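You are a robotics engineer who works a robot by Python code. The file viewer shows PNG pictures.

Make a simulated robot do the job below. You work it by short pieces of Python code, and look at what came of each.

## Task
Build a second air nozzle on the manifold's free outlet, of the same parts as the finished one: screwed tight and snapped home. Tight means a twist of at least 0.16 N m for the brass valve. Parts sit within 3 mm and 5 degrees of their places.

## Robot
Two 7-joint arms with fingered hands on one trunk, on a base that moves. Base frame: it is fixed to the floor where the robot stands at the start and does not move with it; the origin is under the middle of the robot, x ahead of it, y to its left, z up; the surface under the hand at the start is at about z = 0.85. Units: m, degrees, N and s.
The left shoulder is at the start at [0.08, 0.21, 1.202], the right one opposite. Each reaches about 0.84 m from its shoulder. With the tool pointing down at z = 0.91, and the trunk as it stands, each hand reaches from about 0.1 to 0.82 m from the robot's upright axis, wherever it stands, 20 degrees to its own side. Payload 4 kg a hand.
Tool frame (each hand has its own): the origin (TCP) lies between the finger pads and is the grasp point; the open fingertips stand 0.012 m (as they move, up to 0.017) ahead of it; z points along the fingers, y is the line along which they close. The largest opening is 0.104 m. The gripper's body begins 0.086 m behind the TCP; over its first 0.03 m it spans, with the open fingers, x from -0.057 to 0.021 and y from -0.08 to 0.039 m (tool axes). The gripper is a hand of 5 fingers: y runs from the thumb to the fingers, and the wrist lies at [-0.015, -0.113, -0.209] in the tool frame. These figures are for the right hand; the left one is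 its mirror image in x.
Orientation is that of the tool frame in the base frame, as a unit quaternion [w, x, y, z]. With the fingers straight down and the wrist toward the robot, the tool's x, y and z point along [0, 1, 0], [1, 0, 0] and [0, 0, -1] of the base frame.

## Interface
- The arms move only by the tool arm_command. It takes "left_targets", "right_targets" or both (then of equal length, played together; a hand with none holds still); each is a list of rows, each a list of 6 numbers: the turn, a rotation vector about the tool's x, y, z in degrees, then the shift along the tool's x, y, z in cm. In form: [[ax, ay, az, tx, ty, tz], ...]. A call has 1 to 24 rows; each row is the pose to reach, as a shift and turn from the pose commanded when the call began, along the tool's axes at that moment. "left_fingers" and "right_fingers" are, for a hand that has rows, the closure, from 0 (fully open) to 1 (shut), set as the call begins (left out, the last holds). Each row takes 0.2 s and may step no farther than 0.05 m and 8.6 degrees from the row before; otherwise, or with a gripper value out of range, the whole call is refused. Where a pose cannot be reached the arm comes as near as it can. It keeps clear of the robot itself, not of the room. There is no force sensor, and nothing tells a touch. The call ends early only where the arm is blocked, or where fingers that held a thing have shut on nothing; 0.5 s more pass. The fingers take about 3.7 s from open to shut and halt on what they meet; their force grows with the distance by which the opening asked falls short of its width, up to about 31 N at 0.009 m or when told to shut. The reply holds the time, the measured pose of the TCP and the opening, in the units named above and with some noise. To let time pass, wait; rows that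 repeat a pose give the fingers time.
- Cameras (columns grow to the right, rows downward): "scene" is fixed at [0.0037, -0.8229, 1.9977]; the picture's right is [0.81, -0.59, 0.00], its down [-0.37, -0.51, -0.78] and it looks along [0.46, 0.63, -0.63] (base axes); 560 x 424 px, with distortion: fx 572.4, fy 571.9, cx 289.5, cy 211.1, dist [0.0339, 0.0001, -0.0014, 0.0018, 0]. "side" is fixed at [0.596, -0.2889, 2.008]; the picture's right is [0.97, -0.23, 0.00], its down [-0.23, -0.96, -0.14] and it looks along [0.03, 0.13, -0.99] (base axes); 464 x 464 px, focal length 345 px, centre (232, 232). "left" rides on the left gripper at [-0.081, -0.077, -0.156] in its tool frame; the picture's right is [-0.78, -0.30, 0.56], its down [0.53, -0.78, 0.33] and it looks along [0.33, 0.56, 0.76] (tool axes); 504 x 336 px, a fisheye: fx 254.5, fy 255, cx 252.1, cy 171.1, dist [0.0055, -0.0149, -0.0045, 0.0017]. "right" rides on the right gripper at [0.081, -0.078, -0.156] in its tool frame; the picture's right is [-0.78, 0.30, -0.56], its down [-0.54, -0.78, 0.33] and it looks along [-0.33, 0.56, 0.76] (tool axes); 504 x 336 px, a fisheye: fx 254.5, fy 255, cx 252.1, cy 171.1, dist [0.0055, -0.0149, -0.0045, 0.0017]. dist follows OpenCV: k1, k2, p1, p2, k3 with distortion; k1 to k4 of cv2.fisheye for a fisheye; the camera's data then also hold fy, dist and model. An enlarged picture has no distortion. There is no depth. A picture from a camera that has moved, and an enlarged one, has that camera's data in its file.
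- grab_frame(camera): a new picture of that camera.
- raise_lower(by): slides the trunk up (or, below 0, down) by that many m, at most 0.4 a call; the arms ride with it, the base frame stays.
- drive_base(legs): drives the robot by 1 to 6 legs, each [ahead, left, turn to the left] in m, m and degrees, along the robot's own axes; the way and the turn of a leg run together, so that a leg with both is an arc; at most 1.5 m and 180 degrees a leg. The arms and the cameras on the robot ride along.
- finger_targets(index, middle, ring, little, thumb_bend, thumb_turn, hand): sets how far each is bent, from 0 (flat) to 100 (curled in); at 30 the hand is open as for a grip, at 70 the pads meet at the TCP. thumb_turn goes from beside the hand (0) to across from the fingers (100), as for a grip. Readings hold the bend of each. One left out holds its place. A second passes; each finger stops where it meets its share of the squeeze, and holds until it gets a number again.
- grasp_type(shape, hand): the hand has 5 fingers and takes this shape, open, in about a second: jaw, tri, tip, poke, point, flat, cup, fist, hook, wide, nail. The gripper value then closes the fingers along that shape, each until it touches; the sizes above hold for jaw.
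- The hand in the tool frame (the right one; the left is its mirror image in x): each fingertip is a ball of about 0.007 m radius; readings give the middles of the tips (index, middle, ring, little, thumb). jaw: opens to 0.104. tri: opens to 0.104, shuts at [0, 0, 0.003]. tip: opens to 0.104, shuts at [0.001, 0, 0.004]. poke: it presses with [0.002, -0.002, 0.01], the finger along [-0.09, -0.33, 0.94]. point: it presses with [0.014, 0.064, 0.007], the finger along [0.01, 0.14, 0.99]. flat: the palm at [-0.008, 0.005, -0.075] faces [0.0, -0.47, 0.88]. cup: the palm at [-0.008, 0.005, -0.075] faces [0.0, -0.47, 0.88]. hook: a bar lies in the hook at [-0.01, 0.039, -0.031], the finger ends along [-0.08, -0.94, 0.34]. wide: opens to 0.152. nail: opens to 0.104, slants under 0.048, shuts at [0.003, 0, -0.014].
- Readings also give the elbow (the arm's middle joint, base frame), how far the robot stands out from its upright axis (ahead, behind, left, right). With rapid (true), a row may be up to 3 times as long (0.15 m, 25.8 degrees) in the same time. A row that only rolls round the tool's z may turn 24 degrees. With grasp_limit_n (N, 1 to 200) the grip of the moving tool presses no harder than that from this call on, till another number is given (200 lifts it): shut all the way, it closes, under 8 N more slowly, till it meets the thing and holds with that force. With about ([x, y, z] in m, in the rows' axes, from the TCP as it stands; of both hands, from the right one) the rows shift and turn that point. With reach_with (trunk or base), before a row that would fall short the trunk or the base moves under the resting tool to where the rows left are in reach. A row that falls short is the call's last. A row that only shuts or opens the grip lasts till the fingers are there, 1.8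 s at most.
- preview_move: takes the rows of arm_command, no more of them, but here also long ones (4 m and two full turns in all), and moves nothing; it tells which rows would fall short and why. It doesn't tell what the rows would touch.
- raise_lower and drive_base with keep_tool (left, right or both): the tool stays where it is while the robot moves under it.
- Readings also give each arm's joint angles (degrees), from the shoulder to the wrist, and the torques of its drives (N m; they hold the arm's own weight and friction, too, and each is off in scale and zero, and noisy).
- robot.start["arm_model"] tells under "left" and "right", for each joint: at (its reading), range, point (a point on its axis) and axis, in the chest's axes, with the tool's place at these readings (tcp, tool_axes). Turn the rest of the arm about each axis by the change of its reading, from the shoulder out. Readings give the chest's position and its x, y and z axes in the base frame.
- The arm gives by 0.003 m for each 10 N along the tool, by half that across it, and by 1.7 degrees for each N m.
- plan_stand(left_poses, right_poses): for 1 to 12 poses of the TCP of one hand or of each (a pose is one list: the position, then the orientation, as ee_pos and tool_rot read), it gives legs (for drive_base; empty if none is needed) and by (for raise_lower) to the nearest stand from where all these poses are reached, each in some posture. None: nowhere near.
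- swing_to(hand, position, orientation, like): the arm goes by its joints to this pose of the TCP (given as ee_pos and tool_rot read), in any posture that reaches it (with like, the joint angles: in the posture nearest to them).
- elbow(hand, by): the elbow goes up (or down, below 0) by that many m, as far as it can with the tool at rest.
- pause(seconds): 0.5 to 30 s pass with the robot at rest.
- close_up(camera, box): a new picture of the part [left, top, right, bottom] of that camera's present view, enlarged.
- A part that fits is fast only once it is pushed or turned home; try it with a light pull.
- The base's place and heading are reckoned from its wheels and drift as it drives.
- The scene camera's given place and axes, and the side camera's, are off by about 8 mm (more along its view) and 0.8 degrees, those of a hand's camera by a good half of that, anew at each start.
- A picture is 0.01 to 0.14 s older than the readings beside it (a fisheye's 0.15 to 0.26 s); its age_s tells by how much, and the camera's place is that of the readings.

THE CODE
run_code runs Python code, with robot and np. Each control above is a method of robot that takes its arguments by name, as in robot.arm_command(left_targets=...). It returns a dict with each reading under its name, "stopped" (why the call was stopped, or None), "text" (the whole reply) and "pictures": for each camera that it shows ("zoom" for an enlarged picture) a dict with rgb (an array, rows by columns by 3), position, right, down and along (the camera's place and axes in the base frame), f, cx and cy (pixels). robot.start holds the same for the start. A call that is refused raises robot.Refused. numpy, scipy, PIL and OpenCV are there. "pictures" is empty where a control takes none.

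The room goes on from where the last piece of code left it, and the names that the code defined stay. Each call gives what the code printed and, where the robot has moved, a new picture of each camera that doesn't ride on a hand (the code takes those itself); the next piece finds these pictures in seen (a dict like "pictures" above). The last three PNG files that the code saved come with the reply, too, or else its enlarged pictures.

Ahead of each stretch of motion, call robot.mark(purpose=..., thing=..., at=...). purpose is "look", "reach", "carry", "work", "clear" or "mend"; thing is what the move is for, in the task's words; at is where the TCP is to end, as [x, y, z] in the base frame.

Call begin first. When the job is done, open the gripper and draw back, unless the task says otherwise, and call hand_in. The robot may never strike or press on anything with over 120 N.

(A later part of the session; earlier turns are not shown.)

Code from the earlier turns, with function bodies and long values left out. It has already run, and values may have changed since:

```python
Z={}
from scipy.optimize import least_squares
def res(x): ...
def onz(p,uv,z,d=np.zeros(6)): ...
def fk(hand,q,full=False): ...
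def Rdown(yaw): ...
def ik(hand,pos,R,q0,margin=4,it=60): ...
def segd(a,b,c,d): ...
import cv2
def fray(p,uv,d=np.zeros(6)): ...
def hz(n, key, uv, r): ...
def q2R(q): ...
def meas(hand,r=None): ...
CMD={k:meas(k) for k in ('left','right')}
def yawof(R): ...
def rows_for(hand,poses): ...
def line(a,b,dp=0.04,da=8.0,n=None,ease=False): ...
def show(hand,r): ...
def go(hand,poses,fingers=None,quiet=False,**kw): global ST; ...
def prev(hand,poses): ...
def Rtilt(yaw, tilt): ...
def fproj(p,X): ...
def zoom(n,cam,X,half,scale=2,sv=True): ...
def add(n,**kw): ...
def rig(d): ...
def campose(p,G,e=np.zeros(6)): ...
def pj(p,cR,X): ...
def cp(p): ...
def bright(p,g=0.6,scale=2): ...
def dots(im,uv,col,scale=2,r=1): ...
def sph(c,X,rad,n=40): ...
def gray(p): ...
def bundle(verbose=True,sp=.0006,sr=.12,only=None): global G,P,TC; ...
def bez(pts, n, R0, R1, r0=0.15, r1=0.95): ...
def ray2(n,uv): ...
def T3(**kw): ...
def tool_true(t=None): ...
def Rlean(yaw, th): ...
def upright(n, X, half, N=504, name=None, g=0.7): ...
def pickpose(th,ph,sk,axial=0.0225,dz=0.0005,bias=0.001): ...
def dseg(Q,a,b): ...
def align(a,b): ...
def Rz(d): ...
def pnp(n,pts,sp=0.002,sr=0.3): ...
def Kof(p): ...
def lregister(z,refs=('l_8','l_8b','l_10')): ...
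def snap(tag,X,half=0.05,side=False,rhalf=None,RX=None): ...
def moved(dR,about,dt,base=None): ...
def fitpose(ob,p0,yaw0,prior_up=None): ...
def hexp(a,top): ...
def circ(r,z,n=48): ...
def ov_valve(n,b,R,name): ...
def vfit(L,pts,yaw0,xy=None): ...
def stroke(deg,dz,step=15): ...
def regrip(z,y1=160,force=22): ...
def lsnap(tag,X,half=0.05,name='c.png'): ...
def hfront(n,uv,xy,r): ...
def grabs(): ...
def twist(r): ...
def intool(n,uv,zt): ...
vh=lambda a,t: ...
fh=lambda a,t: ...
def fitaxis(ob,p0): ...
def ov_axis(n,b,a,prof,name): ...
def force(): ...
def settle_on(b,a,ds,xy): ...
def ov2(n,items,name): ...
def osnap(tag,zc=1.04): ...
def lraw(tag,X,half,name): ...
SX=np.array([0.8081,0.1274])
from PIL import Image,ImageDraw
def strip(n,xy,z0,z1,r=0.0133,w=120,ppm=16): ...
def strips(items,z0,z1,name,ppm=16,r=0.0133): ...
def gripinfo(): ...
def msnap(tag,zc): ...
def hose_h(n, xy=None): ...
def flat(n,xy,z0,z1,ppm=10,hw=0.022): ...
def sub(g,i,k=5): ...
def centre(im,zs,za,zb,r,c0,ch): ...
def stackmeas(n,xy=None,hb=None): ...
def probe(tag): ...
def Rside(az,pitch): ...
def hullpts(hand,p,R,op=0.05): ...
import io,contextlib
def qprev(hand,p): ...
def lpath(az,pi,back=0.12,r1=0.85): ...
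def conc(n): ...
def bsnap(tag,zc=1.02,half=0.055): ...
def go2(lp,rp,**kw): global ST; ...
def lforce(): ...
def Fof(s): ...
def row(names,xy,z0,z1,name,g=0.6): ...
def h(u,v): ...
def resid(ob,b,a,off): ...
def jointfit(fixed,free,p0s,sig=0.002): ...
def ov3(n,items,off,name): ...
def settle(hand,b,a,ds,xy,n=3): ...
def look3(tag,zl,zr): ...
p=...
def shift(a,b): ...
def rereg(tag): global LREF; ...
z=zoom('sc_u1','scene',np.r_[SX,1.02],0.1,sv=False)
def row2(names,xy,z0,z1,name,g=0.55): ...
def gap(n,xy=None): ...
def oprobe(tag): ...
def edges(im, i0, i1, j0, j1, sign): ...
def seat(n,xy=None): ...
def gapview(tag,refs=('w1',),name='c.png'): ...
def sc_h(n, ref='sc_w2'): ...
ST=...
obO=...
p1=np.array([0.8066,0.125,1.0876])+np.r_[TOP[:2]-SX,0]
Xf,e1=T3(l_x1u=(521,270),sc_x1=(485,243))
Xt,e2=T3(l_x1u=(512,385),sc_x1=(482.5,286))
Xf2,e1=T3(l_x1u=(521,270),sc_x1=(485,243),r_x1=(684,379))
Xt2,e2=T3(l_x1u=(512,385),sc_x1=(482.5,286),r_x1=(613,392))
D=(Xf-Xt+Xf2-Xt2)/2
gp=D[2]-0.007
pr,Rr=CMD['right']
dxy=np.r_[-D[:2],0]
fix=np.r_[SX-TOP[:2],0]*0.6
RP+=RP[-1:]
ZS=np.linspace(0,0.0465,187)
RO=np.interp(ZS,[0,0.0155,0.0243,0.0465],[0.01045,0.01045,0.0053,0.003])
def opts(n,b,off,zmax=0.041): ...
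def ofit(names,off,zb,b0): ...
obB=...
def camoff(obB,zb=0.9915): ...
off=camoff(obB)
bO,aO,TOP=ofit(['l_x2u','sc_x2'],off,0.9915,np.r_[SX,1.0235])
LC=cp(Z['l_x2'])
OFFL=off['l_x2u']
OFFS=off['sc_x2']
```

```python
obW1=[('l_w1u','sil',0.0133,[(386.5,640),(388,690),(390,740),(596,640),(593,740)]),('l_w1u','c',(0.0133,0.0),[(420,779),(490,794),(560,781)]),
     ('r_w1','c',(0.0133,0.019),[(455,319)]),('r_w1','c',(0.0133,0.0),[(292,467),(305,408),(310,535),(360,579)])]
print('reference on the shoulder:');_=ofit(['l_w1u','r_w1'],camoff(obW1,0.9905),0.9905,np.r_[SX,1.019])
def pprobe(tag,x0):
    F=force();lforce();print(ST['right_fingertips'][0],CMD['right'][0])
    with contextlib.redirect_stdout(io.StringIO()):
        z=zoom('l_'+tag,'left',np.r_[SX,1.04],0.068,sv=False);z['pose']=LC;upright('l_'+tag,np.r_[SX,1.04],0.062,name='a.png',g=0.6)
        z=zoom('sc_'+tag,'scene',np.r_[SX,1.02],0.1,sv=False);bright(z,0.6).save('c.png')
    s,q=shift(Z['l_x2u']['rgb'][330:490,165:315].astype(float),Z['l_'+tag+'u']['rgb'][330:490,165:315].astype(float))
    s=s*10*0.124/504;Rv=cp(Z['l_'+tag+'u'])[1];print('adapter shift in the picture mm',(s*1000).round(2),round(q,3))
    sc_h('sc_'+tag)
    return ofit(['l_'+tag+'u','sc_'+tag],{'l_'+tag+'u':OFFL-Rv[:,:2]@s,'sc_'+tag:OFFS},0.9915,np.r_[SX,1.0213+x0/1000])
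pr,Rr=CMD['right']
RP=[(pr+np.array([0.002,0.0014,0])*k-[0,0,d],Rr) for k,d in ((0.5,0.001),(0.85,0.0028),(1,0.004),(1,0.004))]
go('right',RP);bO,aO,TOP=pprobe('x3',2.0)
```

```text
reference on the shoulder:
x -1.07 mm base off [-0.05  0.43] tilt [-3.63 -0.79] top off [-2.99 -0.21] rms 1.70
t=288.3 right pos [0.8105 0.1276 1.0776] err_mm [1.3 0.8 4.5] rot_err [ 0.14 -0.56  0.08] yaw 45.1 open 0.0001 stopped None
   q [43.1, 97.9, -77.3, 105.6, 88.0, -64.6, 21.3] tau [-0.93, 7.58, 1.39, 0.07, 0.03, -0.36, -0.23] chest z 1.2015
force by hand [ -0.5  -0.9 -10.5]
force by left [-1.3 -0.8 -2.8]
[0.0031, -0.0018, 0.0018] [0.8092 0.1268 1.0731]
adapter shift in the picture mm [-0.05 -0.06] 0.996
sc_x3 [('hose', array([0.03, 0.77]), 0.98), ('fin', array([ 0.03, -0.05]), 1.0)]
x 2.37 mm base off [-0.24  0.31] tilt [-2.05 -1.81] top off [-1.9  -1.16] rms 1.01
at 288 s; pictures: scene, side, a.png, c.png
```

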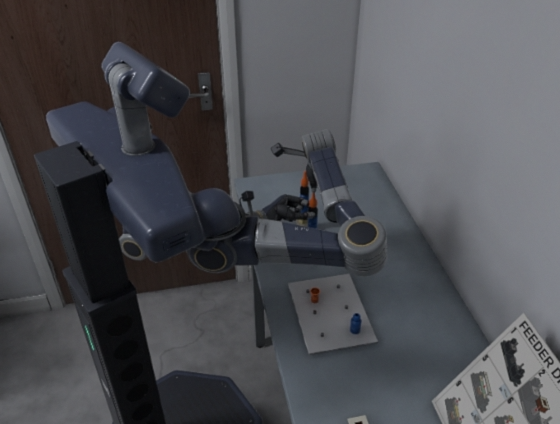

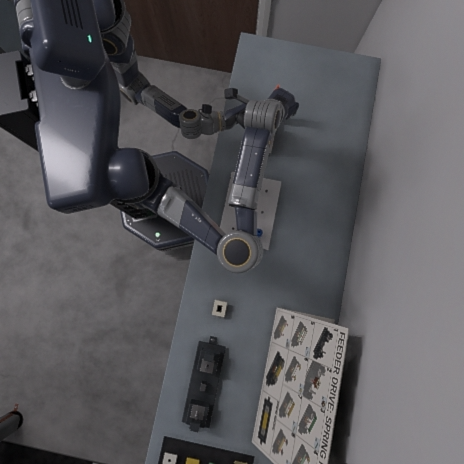

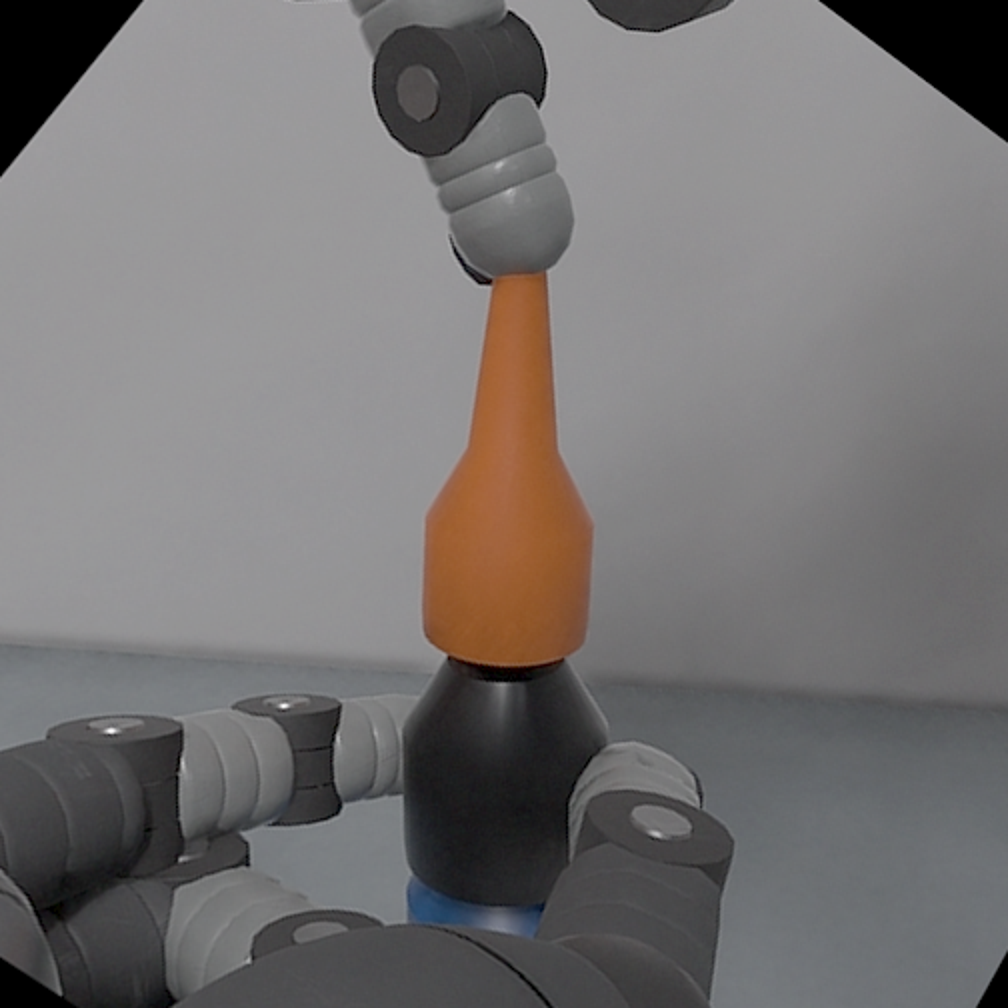

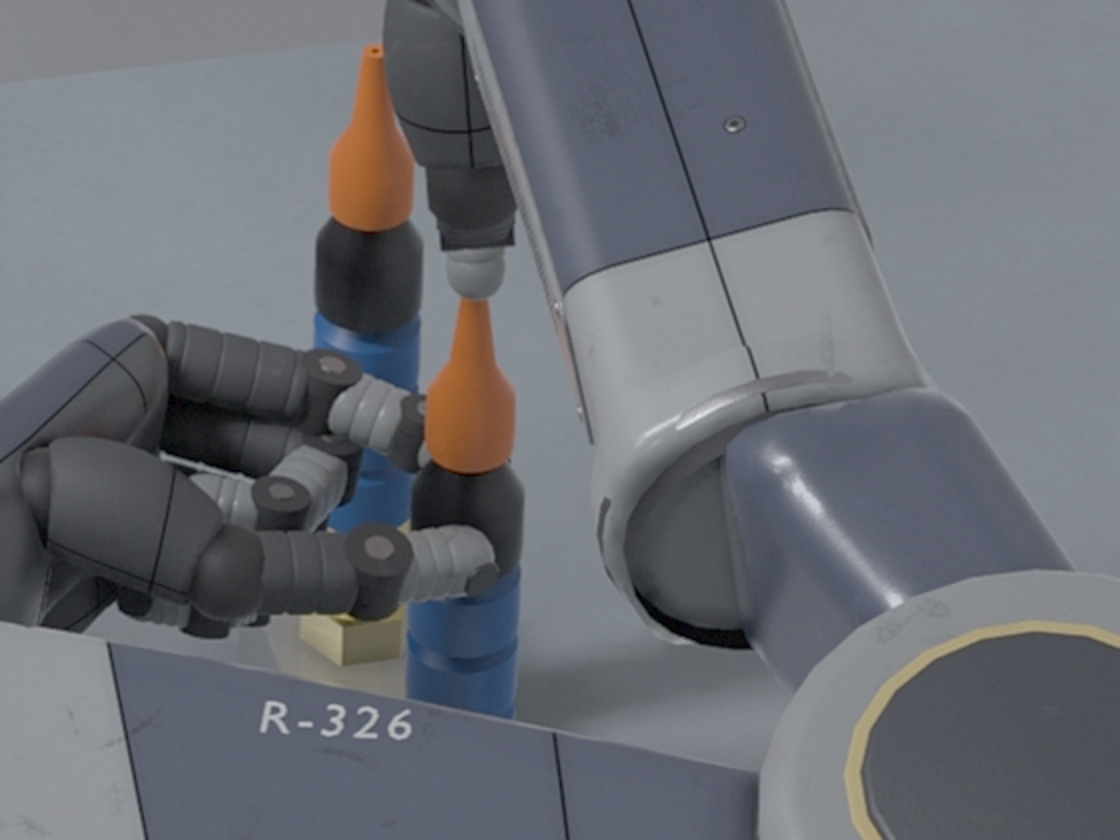

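```python
pr,Rr=CMD['right']
RP=[(pr+np.array([0.002,0.0013,0])*k+[0,0,0.0003*k],Rr) for k in (0.5,1,1)]
go('right',RP);bO,aO,TOP=pprobe('x4',1.8)
```

```text
t=289.4 right pos [0.8124 0.1301 1.0753] err_mm [1.2 2.  1.9] rot_err [ 0.14 -0.56  0.08] yaw 45.1 open 0.0001 stopped None
   q [42.7, 97.7, -77.6, 105.3, 87.7, -64.5, 21.2] tau [-0.7, 7.88, 3.06, 0.11, 0.05, 0.0, -0.12] chest z 1.2017
force by hand [-1.6 -1.2 -6. ]
force by left [-2.3  0.  -2.6]
[0.0019, 0.0036, 0.0033] [0.8112 0.1281 1.0734]
adapter shift in the picture mm [-0.19  0.05] 0.993
sc_x4 [('hose', array([0.05, 0.73]), 0.98), ('fin', array([-0.01, -0.04]), 1.0)]
x 0.06 mm base off [-1.09 -0.35] tilt [9.31 5.8 ] top off [6.46 4.36] rms 1.06
at 289 s; pictures: scene, side, a.png, c.png
```

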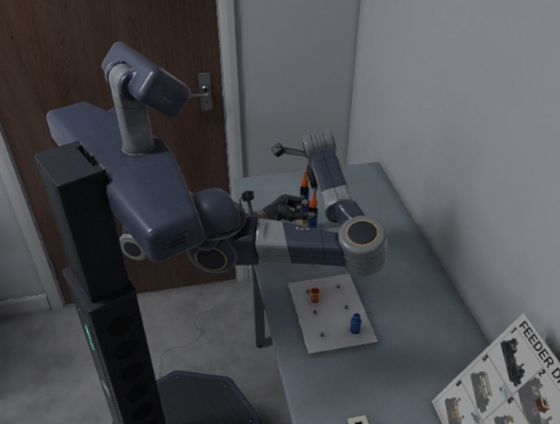

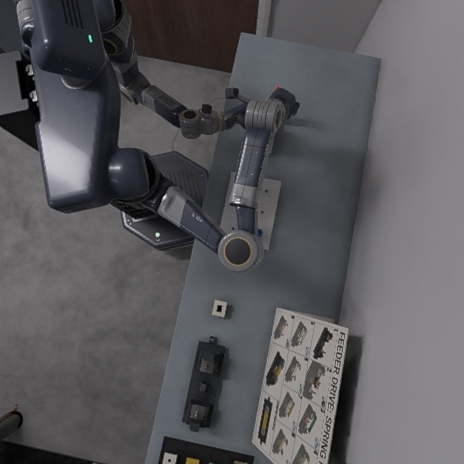

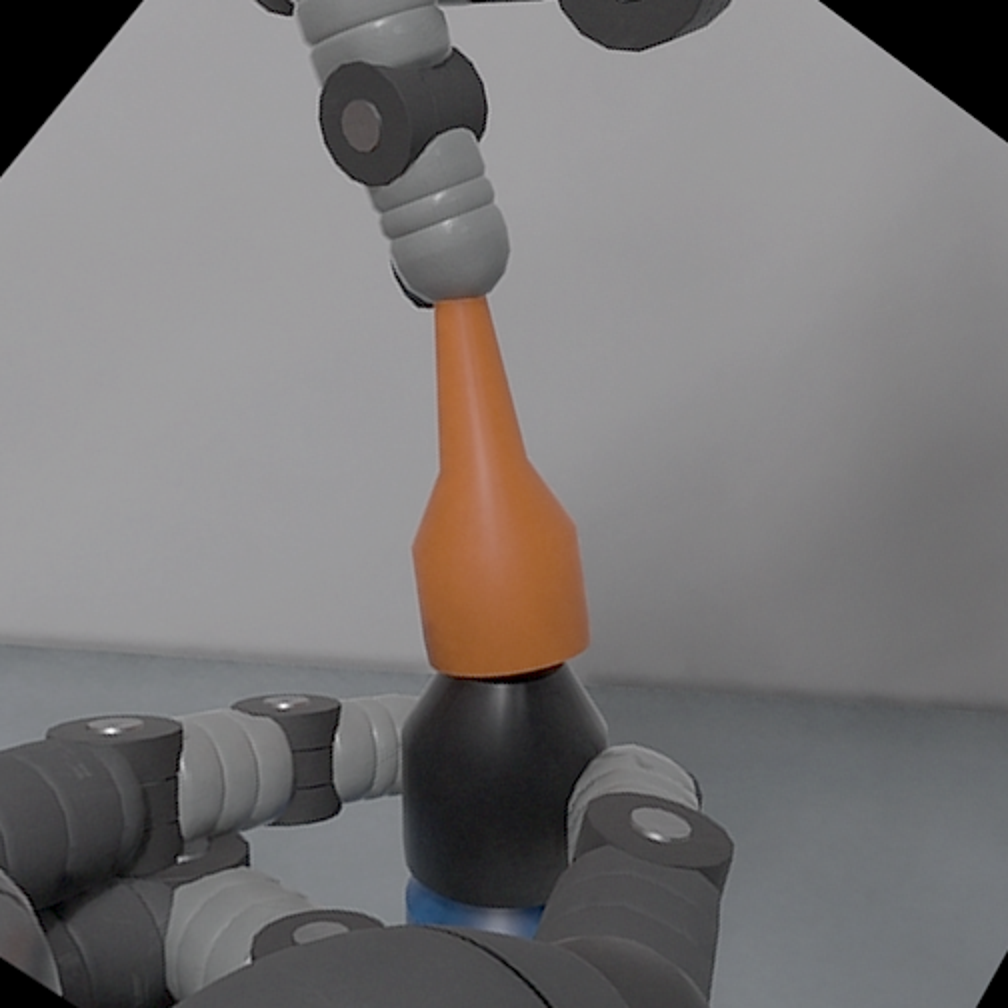

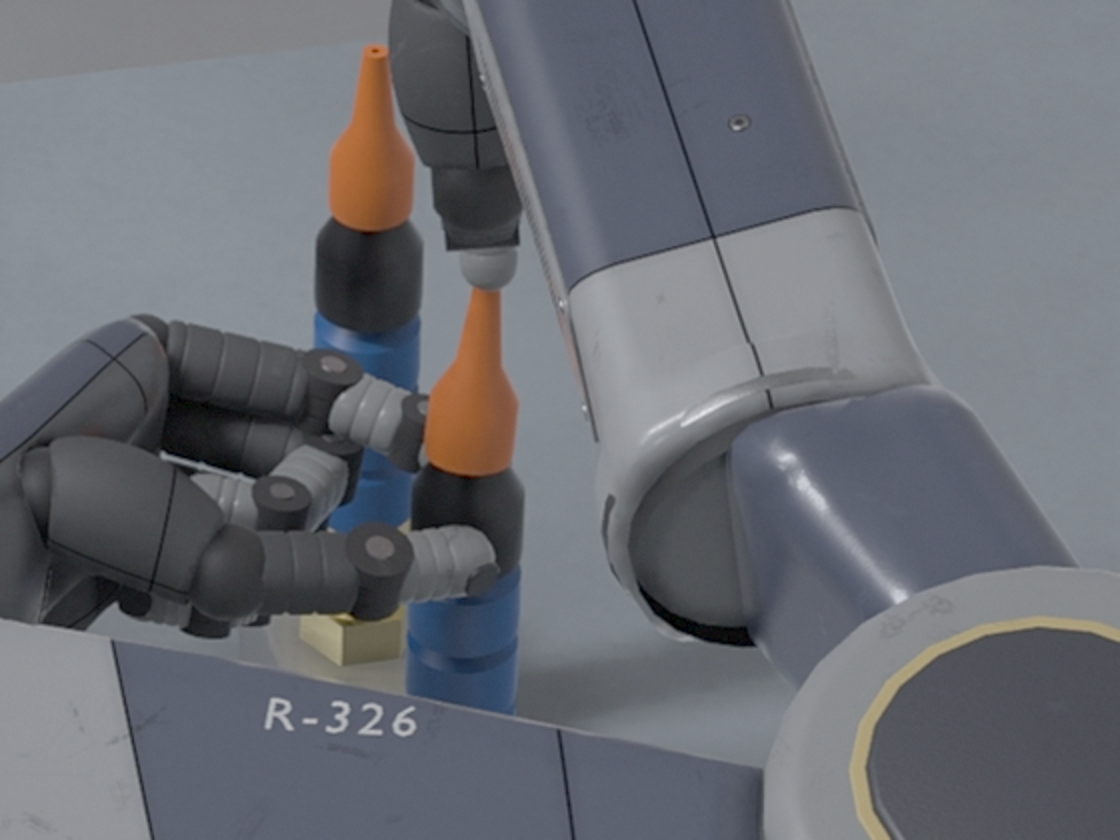

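```python
pr,Rr=CMD['right']
RP=[(pr+np.array([-0.0065,-0.0044,0])*k+[0,0,u],Rr) for k,u in ((0.05,0.001),(0.25,0.0013),(0.45,0.0015),(0.6,0.0016),(0.6,0.0016))]
go('right',RP);bO,aO,TOP=pprobe('x5',0.0)
```

```text
t=290.8 right pos [0.8078 0.1255 1.0754] err_mm [0.5 0.1 0.4] rot_err [ 0.08 -0.41  0.08] yaw 45.1 open 0.0001 stopped None
   q [43.5, 97.7, -77.3, 106.2, 87.8, -64.8, 21.5] tau [-0.69, 8.46, 4.32, -0.14, -0.17, 0.44, -0.1] chest z 1.2017
force by hand [-0.9 -1.  -2.9]
force by left [-2.1  0.2 -2.8]
[0.0018, 0.0008, 0.0026] [0.8073 0.1254 1.075 ]
adapter shift in the picture mm [-0.21  0.04] 0.994
sc_x5 [('hose', array([0.08, 0.74]), 0.98), ('fin', array([-0.01, -0.04]), 1.0)]
x -1.05 mm base off [-0.41 -0.05] tilt [1.46 1.17] top off [0.77 0.9 ] rms 0.97
at 291 s; pictures: scene, side, a.png, c.png
```

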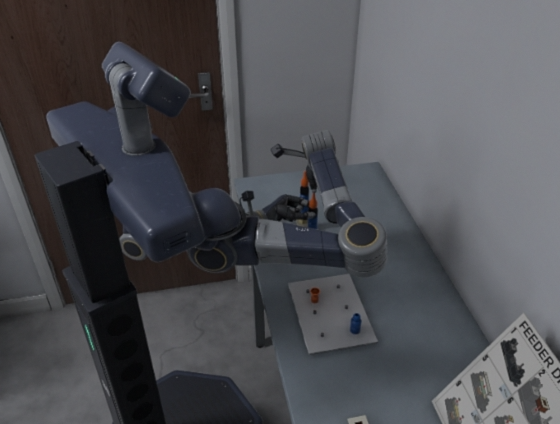

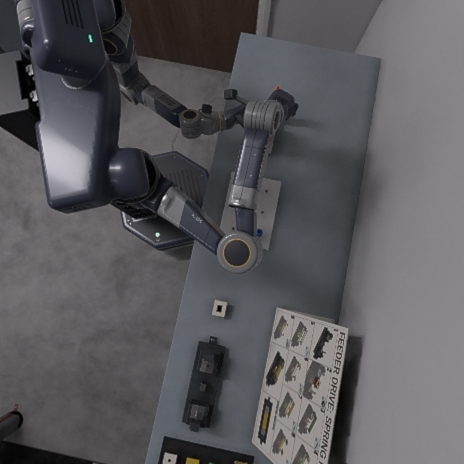

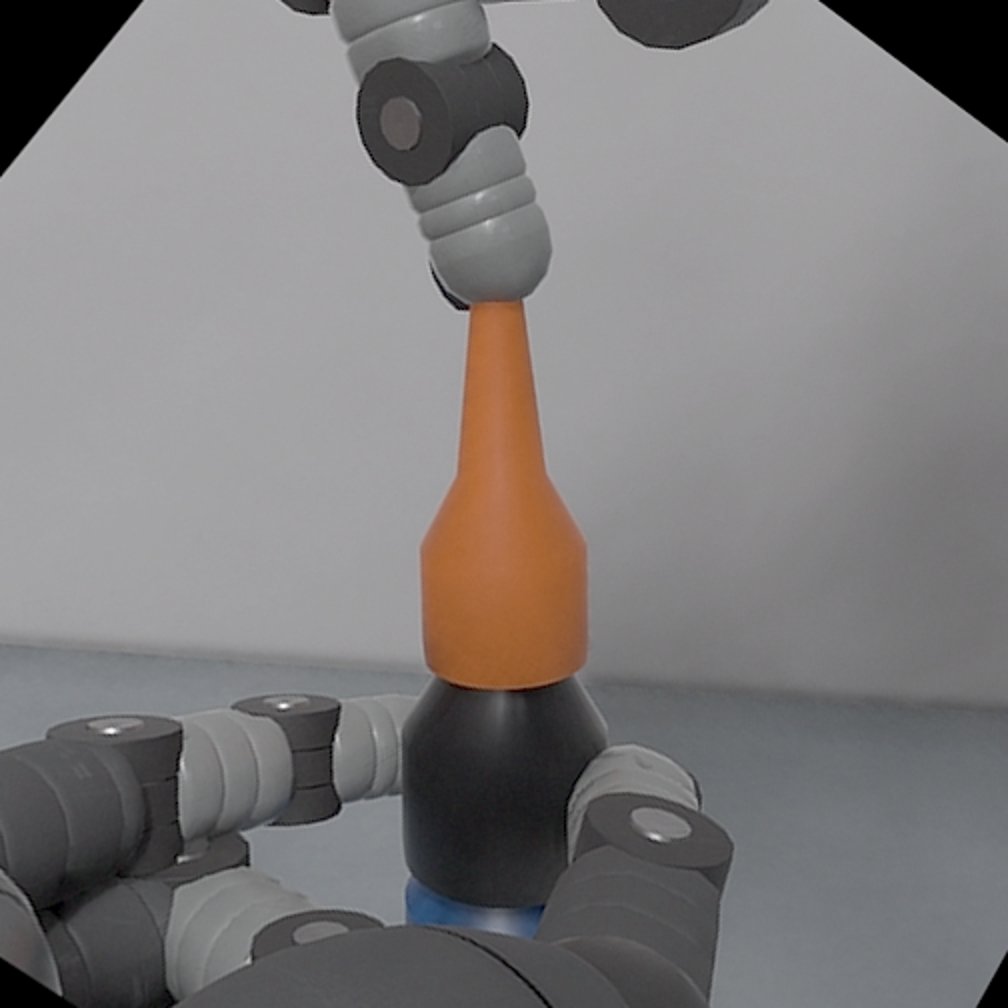

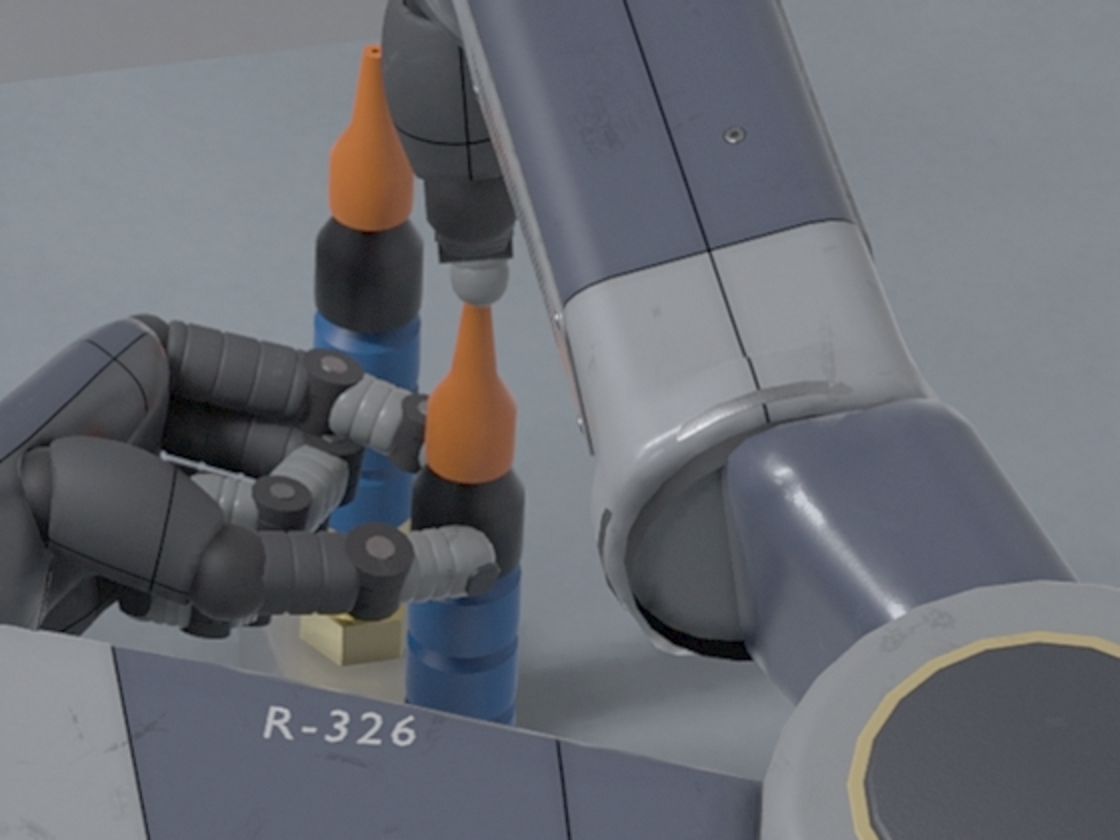

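```python
print([(n,z['t']) for n,z in Z.items() if z['t']<60 or 150<z['t']<176])
z=zoom('sc_tray9','scene',np.array([0.69,-0.13,0.87]),0.17,sv=False);bright(z,0.7).save('a.png')
p=robot.start['pictures']
Image.fromarray(np.asarray(p['side']['rgb']).astype('uint8')).resize((928,928),Image.BICUBIC).save('b.png')
Image.fromarray(np.asarray(p['scene']['rgb']).astype('uint8')).resize((1120,848),Image.BICUBIC).save('c.png')
```

```text
Traceback (most recent call last):
  File "code202", line 1, in <module>
    print([(n,z['t']) for n,z in Z.items() if z['t']<60 or 150<z['t']<176])
                                              ~^^^^^
KeyError: 't'
at 291 s; pictures: none, as the robot has not moved
```

```python
print([(n,z.get('t')) for n,z in Z.items() if z.get('t',0)<60 or 150<z.get('t',0)<176])
z=zoom('sc_tray9','scene',np.array([0.69,-0.13,0.87]),0.17,sv=False);bright(z,0.7).save('a.png')
p=robot.start['pictures']
Image.fromarray(np.asarray(p['side']['rgb']).astype('uint8')).resize((928,928),Image.BICUBIC).save('b.png')
Image.fromarray(np.asarray(p['scene']['rgb']).astype('uint8')).resize((1120,848),Image.BICUBIC).save('c.png')
```

```text
[('sc_man', 0.0), ('sc_tray', 0.0), ('si_tray', 0.0), ('sc_noz', 0.0), ('sc_out', 0.0), ('si_man', 0.0), ('sc_val', 0.0), ('sc_sm', 0.0), ('si_t2', 0.0), ('left0', None), ('right0', None), ('l_tray', 0.0), ('l_man', 0.0), ('r_tray', 0.0), ('r_1', 3.0), ('l_1', 3.0), ('r_2', 6.4), ('r_2b', 6.4), ('r_3', 8.6), ('r_f', 8.6), ('si_f', 8.6), ('sc_f', 8.6), ('r_4', 10.2), ('si_4', 10.2), ('r_4b', 10.2), ('r_5', 11.5), ('si_5', 11.5), ('r_6', 15.0), ('si_6', 15.0), ('sc_6', 15.0), ('r_7', 15.0), ('si_7', 15.0), ('sc_7', 15.0), ('l_6', 15.0), ('sc_l', 15.0), ('l_8', 19.9), ('l_8b', 19.9), ('l_9', 19.9), ('l_9u', 19.9), ('r_9', 19.9), ('l_10',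 19.9), ('l_10u', 19.9), ('r_11', 37.1), ('l_11', 37.1), ('l_11u', 37.1), ('si_11', 37.1), ('r_12', 38.5), ('l_12', 38.5), ('l_12u', 38.5), ('si_12', 38.5), ('r_13', 40.4), ('l_13', 40.4), ('l_13u', 40.4), ('si_13', 40.4), ('r_14', 41.7), ('l_14', 41.7), ('l_14u', 41.7), ('si_14', 41.7), ('r_15', 46.4), ('l_15', 46.4), ('l_15u', 46.4), ('si_15', 46.4), ('l_16', 47.8), ('l_16u', 47.8), ('r_17', 49.3), ('l_17', 49.3), ('l_17u', 49.3), ('si_17', 49.3), ('r_18', 51.8), ('l_18', 51.8), ('l_18u', 51.8), ('si_18', 51.8), ('r_19', 54.3), ('l_19', 54.3), ('l_19u', 54.3), ('si_19', 54.3), ('r_20', 58.5), ('l_20', 58.5), ('l_20u', 58.5), ('si_20', 58.5), ('r_50', 155.4), ('l_50', 155.4), ('l_50u', 155.4), ('r_51', 157.7), ('l_51', 157.7), ('l_51u', 157.7), ('r_52', 162.3), ('l_52', 162.3), ('l_52u', 162.3), ('r_53', 164.0), ('l_53', 164.0), ('l_53u', 164.0), ('r_54', 165.5), ('l_54', 165.5), ('l_54u', 165.5), ('l_55', 166.6), ('l_55u', 166.6), ('l_60s', 172.9), ('l_60su', 172.9), ('r_60', 172.9), ('l_60', 172.9), ('l_60u', 172.9), ('r_61', 175.2), ('l_61', 175.2), ('l_61u', 175.2)]
sc_tray9 [281, 251, 411, 382] 1837.7 99.2 -128.2 [ 0.0037 -0.8229  1.9977]
at 291 s; pictures: a.png, b.png, c.png
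```

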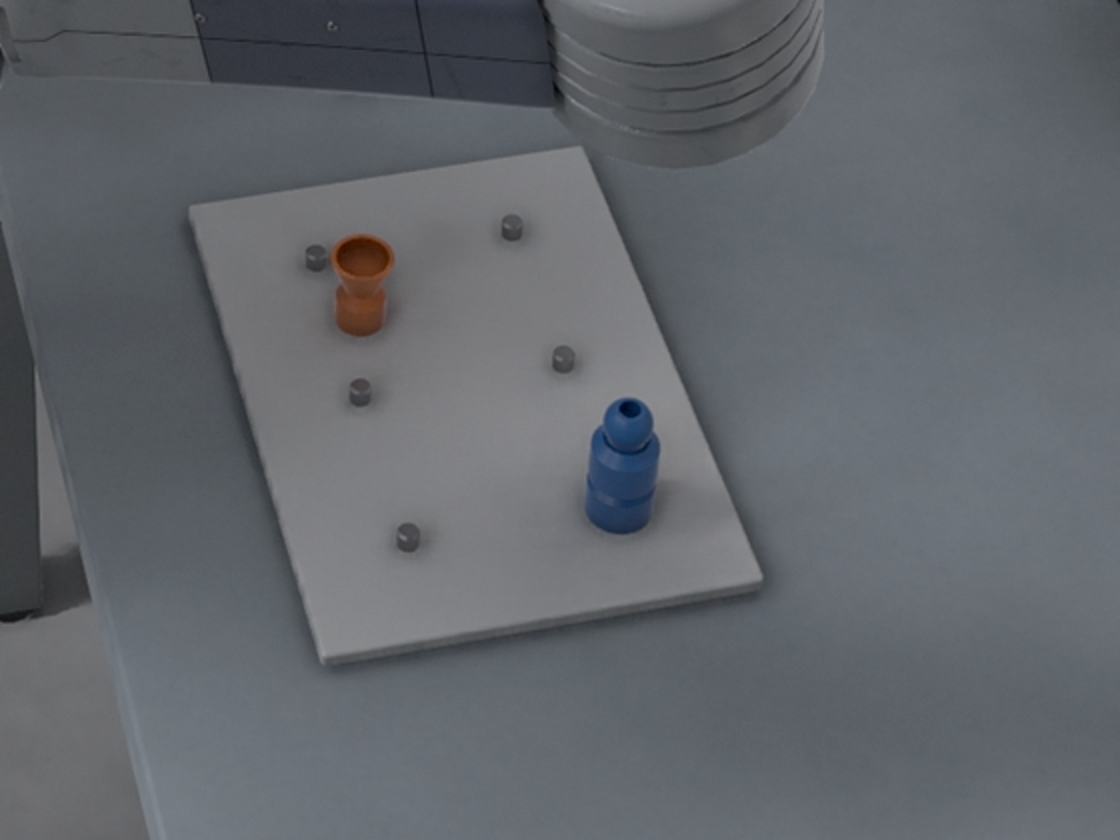

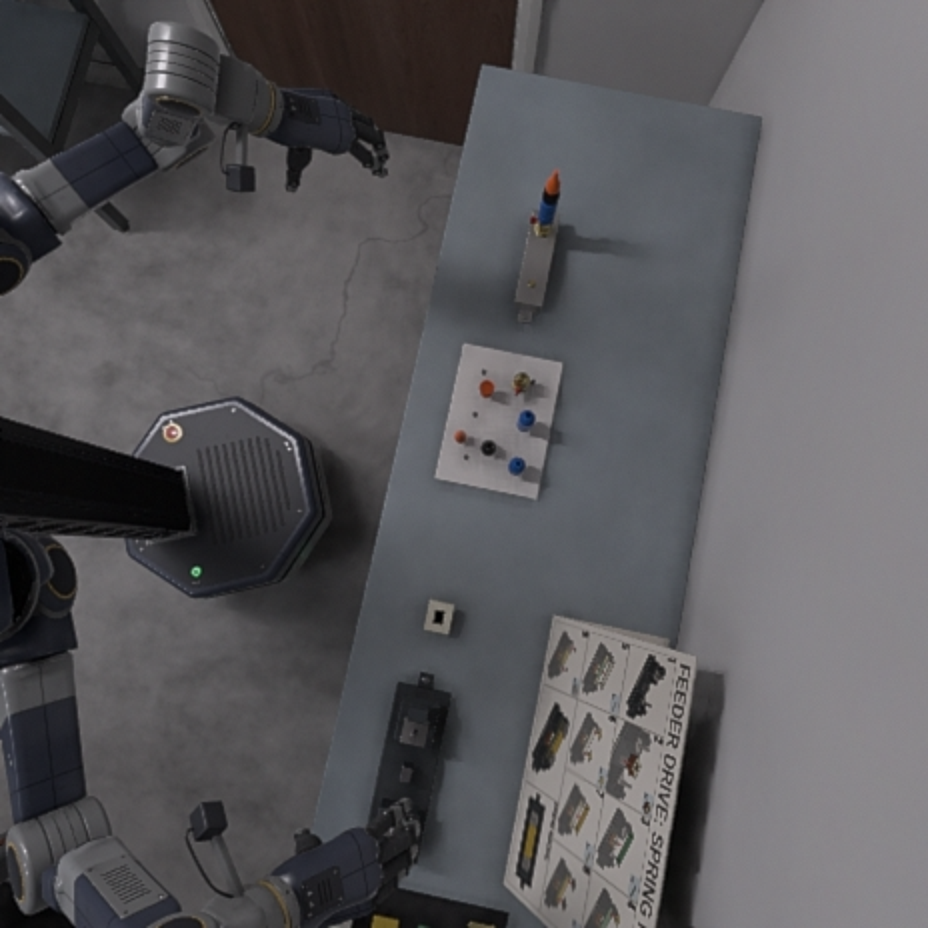

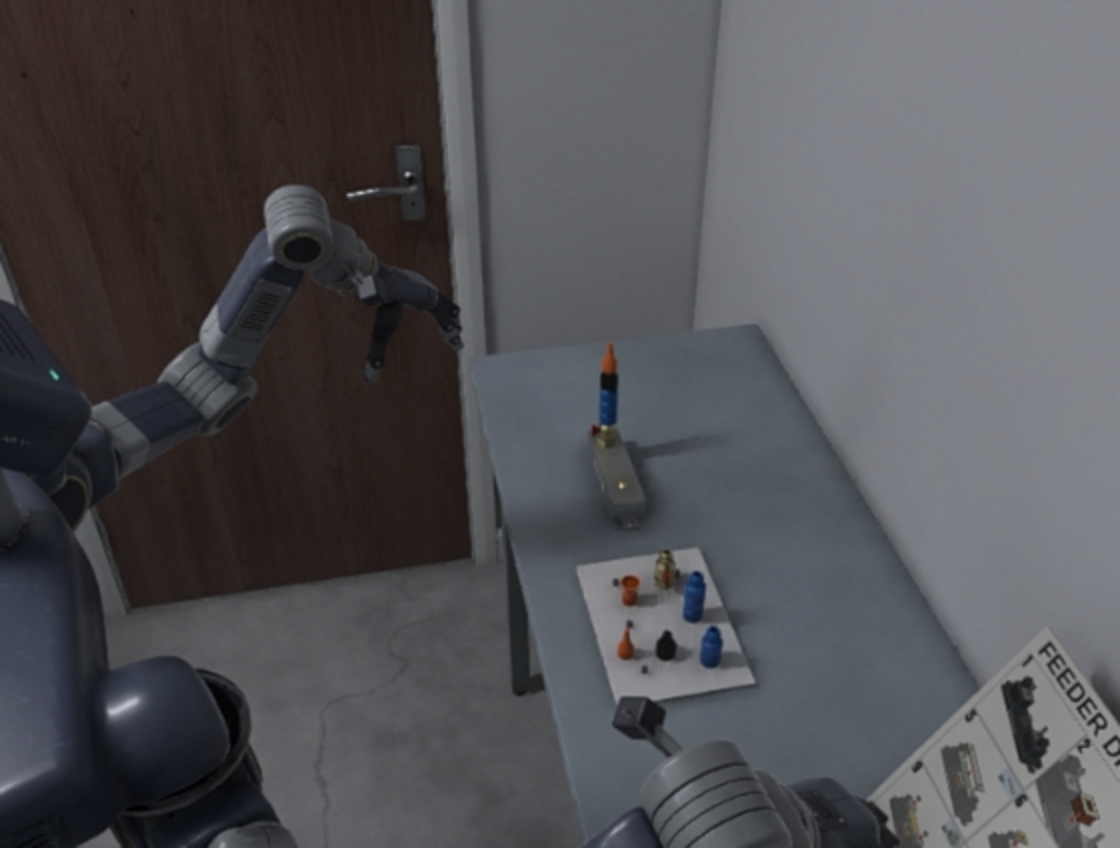

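```python
def centres(n):
    im,zs,us=flat(n,SX,0.895,1.02);out=[]
    for z0,z1,ch in ((0.915,0.9185,2),(0.931,0.939,0),(0.974,0.982,0),(0.995,1.004,2)):
        i0,i1=int((1.02-z1)*1e4),int((1.02-z0)*1e4);I=im[...,[ch]]
        l=edges(I,i0,i1,45,125,-1);r=edges(I,i0,i1,315,395,1);out.append((np.median(l),np.median(r)))
    o=np.array(out);c=o.mean(1)/10-22
    sv,q=shift(flat('l_q6',SX,0.897,0.922)[0],flat(n,SX,0.897,0.922)[0])
    print('%-7s valve shift %s  hose bottom %.2f top %.2f adapter %.2f'%(n,sv.round(2),*(c[1:]-sv[0])))
for t in ['o2','o3','o4','m4','m5','m7','m8','n2','n3','n4','n7','p1','q3','q4','q5','q6','u1c','u2','u3','u4','u5','u6','u7','u8','u9','v1']:
    try: centres('l_'+t)
    except Exception as e: print(t,e)
```

```text
code125:9: RuntimeWarning: invalid value encountered in scalar divide
  w=g[i-k:i+k+1].clip(0)**2;return (np.arange(i-k,i+k+1)*w).sum()/w.sum()
o2 index 0 is out of bounds for axis 0 with size 0
o3 index 0 is out of bounds for axis 0 with size 0
o4 index 0 is out of bounds for axis 0 with size 0
l_m4    valve shift [-0.44 -0.01]  hose bottom -0.22 top -0.35 adapter -0.45
l_m5    valve shift [ 0.1  -0.09]  hose bottom 0.22 top 0.29 adapter 0.30
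l_m7    valve shift [ 0.13 -0.04]  hose bottom -0.33 top -0.43 adapter -0.49
l_m8    valve shift [ 0.24 -0.12]  hose bottom 0.05 top -0.59 adapter -0.94
l_n2    valve shift [ 0.06 -0.06]  hose bottom -0.04 top 0.10 adapter 0.13
l_n3    valve shift [-0.5   0.16]  hose bottom -0.22 top -0.34 adapter -0.47
l_n4    valve shift [ 0.15 -0.05]  hose bottom -0.22 top -0.30 adapter -0.38
l_n7    valve shift [-0.08 -0.04]  hose bottom -0.27 top -0.37 adapter -0.50
l_p1    valve shift [ 0.01 -0.13]  hose bottom -0.22 top -0.36 adapter -0.48
l_q3    valve shift [-0.2  -0.08]  hose bottom -0.45 top -0.41 adapter -0.44
l_q4    valve shift [-0.27 -0.02]  hose bottom -0.19 top -0.33 adapter -0.44
l_q5    valve shift [-0.3  -0.02]  hose bottom -0.21 top -0.33 adapter -0.44
l_q6    valve shift [ 0. -0.]  hose bottom -0.21 top -0.30 adapter -0.39
l_u1c   valve shift [-0.03 -0.18]  hose bottom -0.38 top -0.39 adapter -0.43
l_u2    valve shift [-0.8  0.3]  hose bottom -0.32 top -0.33 adapter -0.34
l_u3    valve shift [-1.    0.32]  hose bottom -0.33 top -0.29 adapter -0.29
l_u4    valve shift [-0.84  0.29]  hose bottom -0.35 top -0.30 adapter -0.30
l_u5    valve shift [-0.87  0.4 ]  hose bottom -0.34 top -0.32 adapter -0.34
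l_u6    valve shift [-1.16  0.41]  hose bottom -0.34 top -0.31 adapter -0.34
l_u7    valve shift [-1.25  0.43]  hose bottom -0.37 top -0.48 adapter -0.58
l_u8    valve shift [-1.21  0.45]  hose bottom -0.38 top -0.46 adapter -0.53
l_u9    valve shift [-1.08  0.47]  hose bottom -0.37 top -0.40 adapter -0.48
l_v1    valve shift [-0.98  0.39]  hose bottom -0.31 top -0.24 adapter -0.23
at 291 s; pictures: none, as the robot has not moved
```

```python
pr,Rr=CMD['right'];RG=(np.array([0.8062,0.1277,1.0352]),Rdown(45))
robot.mark(purpose='mend',thing='orange tip that missed its click',at=[float(v) for v in RG[0]])
p1=np.r_[RG[0][:2],1.094]
go('right',[(pr+[0,0,0.003],Rr),(pr+[0,0,0.01],Rr),(p1,Rr)])
ST=robot.grasp_type(shape='tri',hand='right')
bO,aO,TOP=pprobe('y0',-1.0)
go('right',[(p1+(RG[0]-p1)*(3*u*u-2*u**3),RG[1]) for u in np.linspace(1/12,1,12)],fingers=0.74)
force();lforce();look3('y1',1.025,1.02);print(ST['right_fingertips'])
```

```text
t=291.9 right pos [0.8048 0.1271 1.0933] err_mm [-1.4 -0.6 -0.7] rot_err [ 0.02 -0.26  0.08] yaw 45.1 open 0.0001 stopped None
   q [43.2, 100.3, -75.4, 105.6, 90.7, -66.2, 21.6] tau [-0.3, 8.71, 5.84, -1.03, -0.23, 0.95, -0.16] chest z 1.202
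force by hand [-0.4 -0.7  1.2]
force by left [-0.  -0.1 -0.5]
[0.0063, 0.0528, 0.0051] [0.8062 0.1277 1.094 ]
adapter shift in the picture mm [0.38 0.32] 0.98
sc_y0 [('hose', array([0.86, 0.62]), 0.76), ('fin', array([-0.01, -0.05]), 0.99)]
x -1.69 mm base off [ 0.25 -0.24] tilt [-1.75 -1.23] top off [-1.17 -1.24] rms 9.17
t=300.0 right pos [0.8064 0.1266 1.0343] err_mm [ 0.2 -1.1 -0.9] rot_err [ 0.02 -0.26  0.08] yaw 45.1 open 0.025 stopped None
   q [43.7, 93.9, -83.3, 108.5, 81.5, -60.4, 23.5] tau [-1.27, 8.65, 5.61, -0.28, -0.31, 0.97, -0.12] chest z 1.2018
force by hand [ 0.1  0.2 -0.9]
force by left [-0.3 -0.1  0.7]
[[0.0077, 0.0197, 0.0034], [-0.0091, 0.0218, 0.0044], [-0.0255, -0.0072, -0.0564], [-0.0359, -0.0083, -0.0617], [0.0007, -0.0223, 0.0036]]
at 300 s; pictures: scene, side, a.png, b.png, c.png
```

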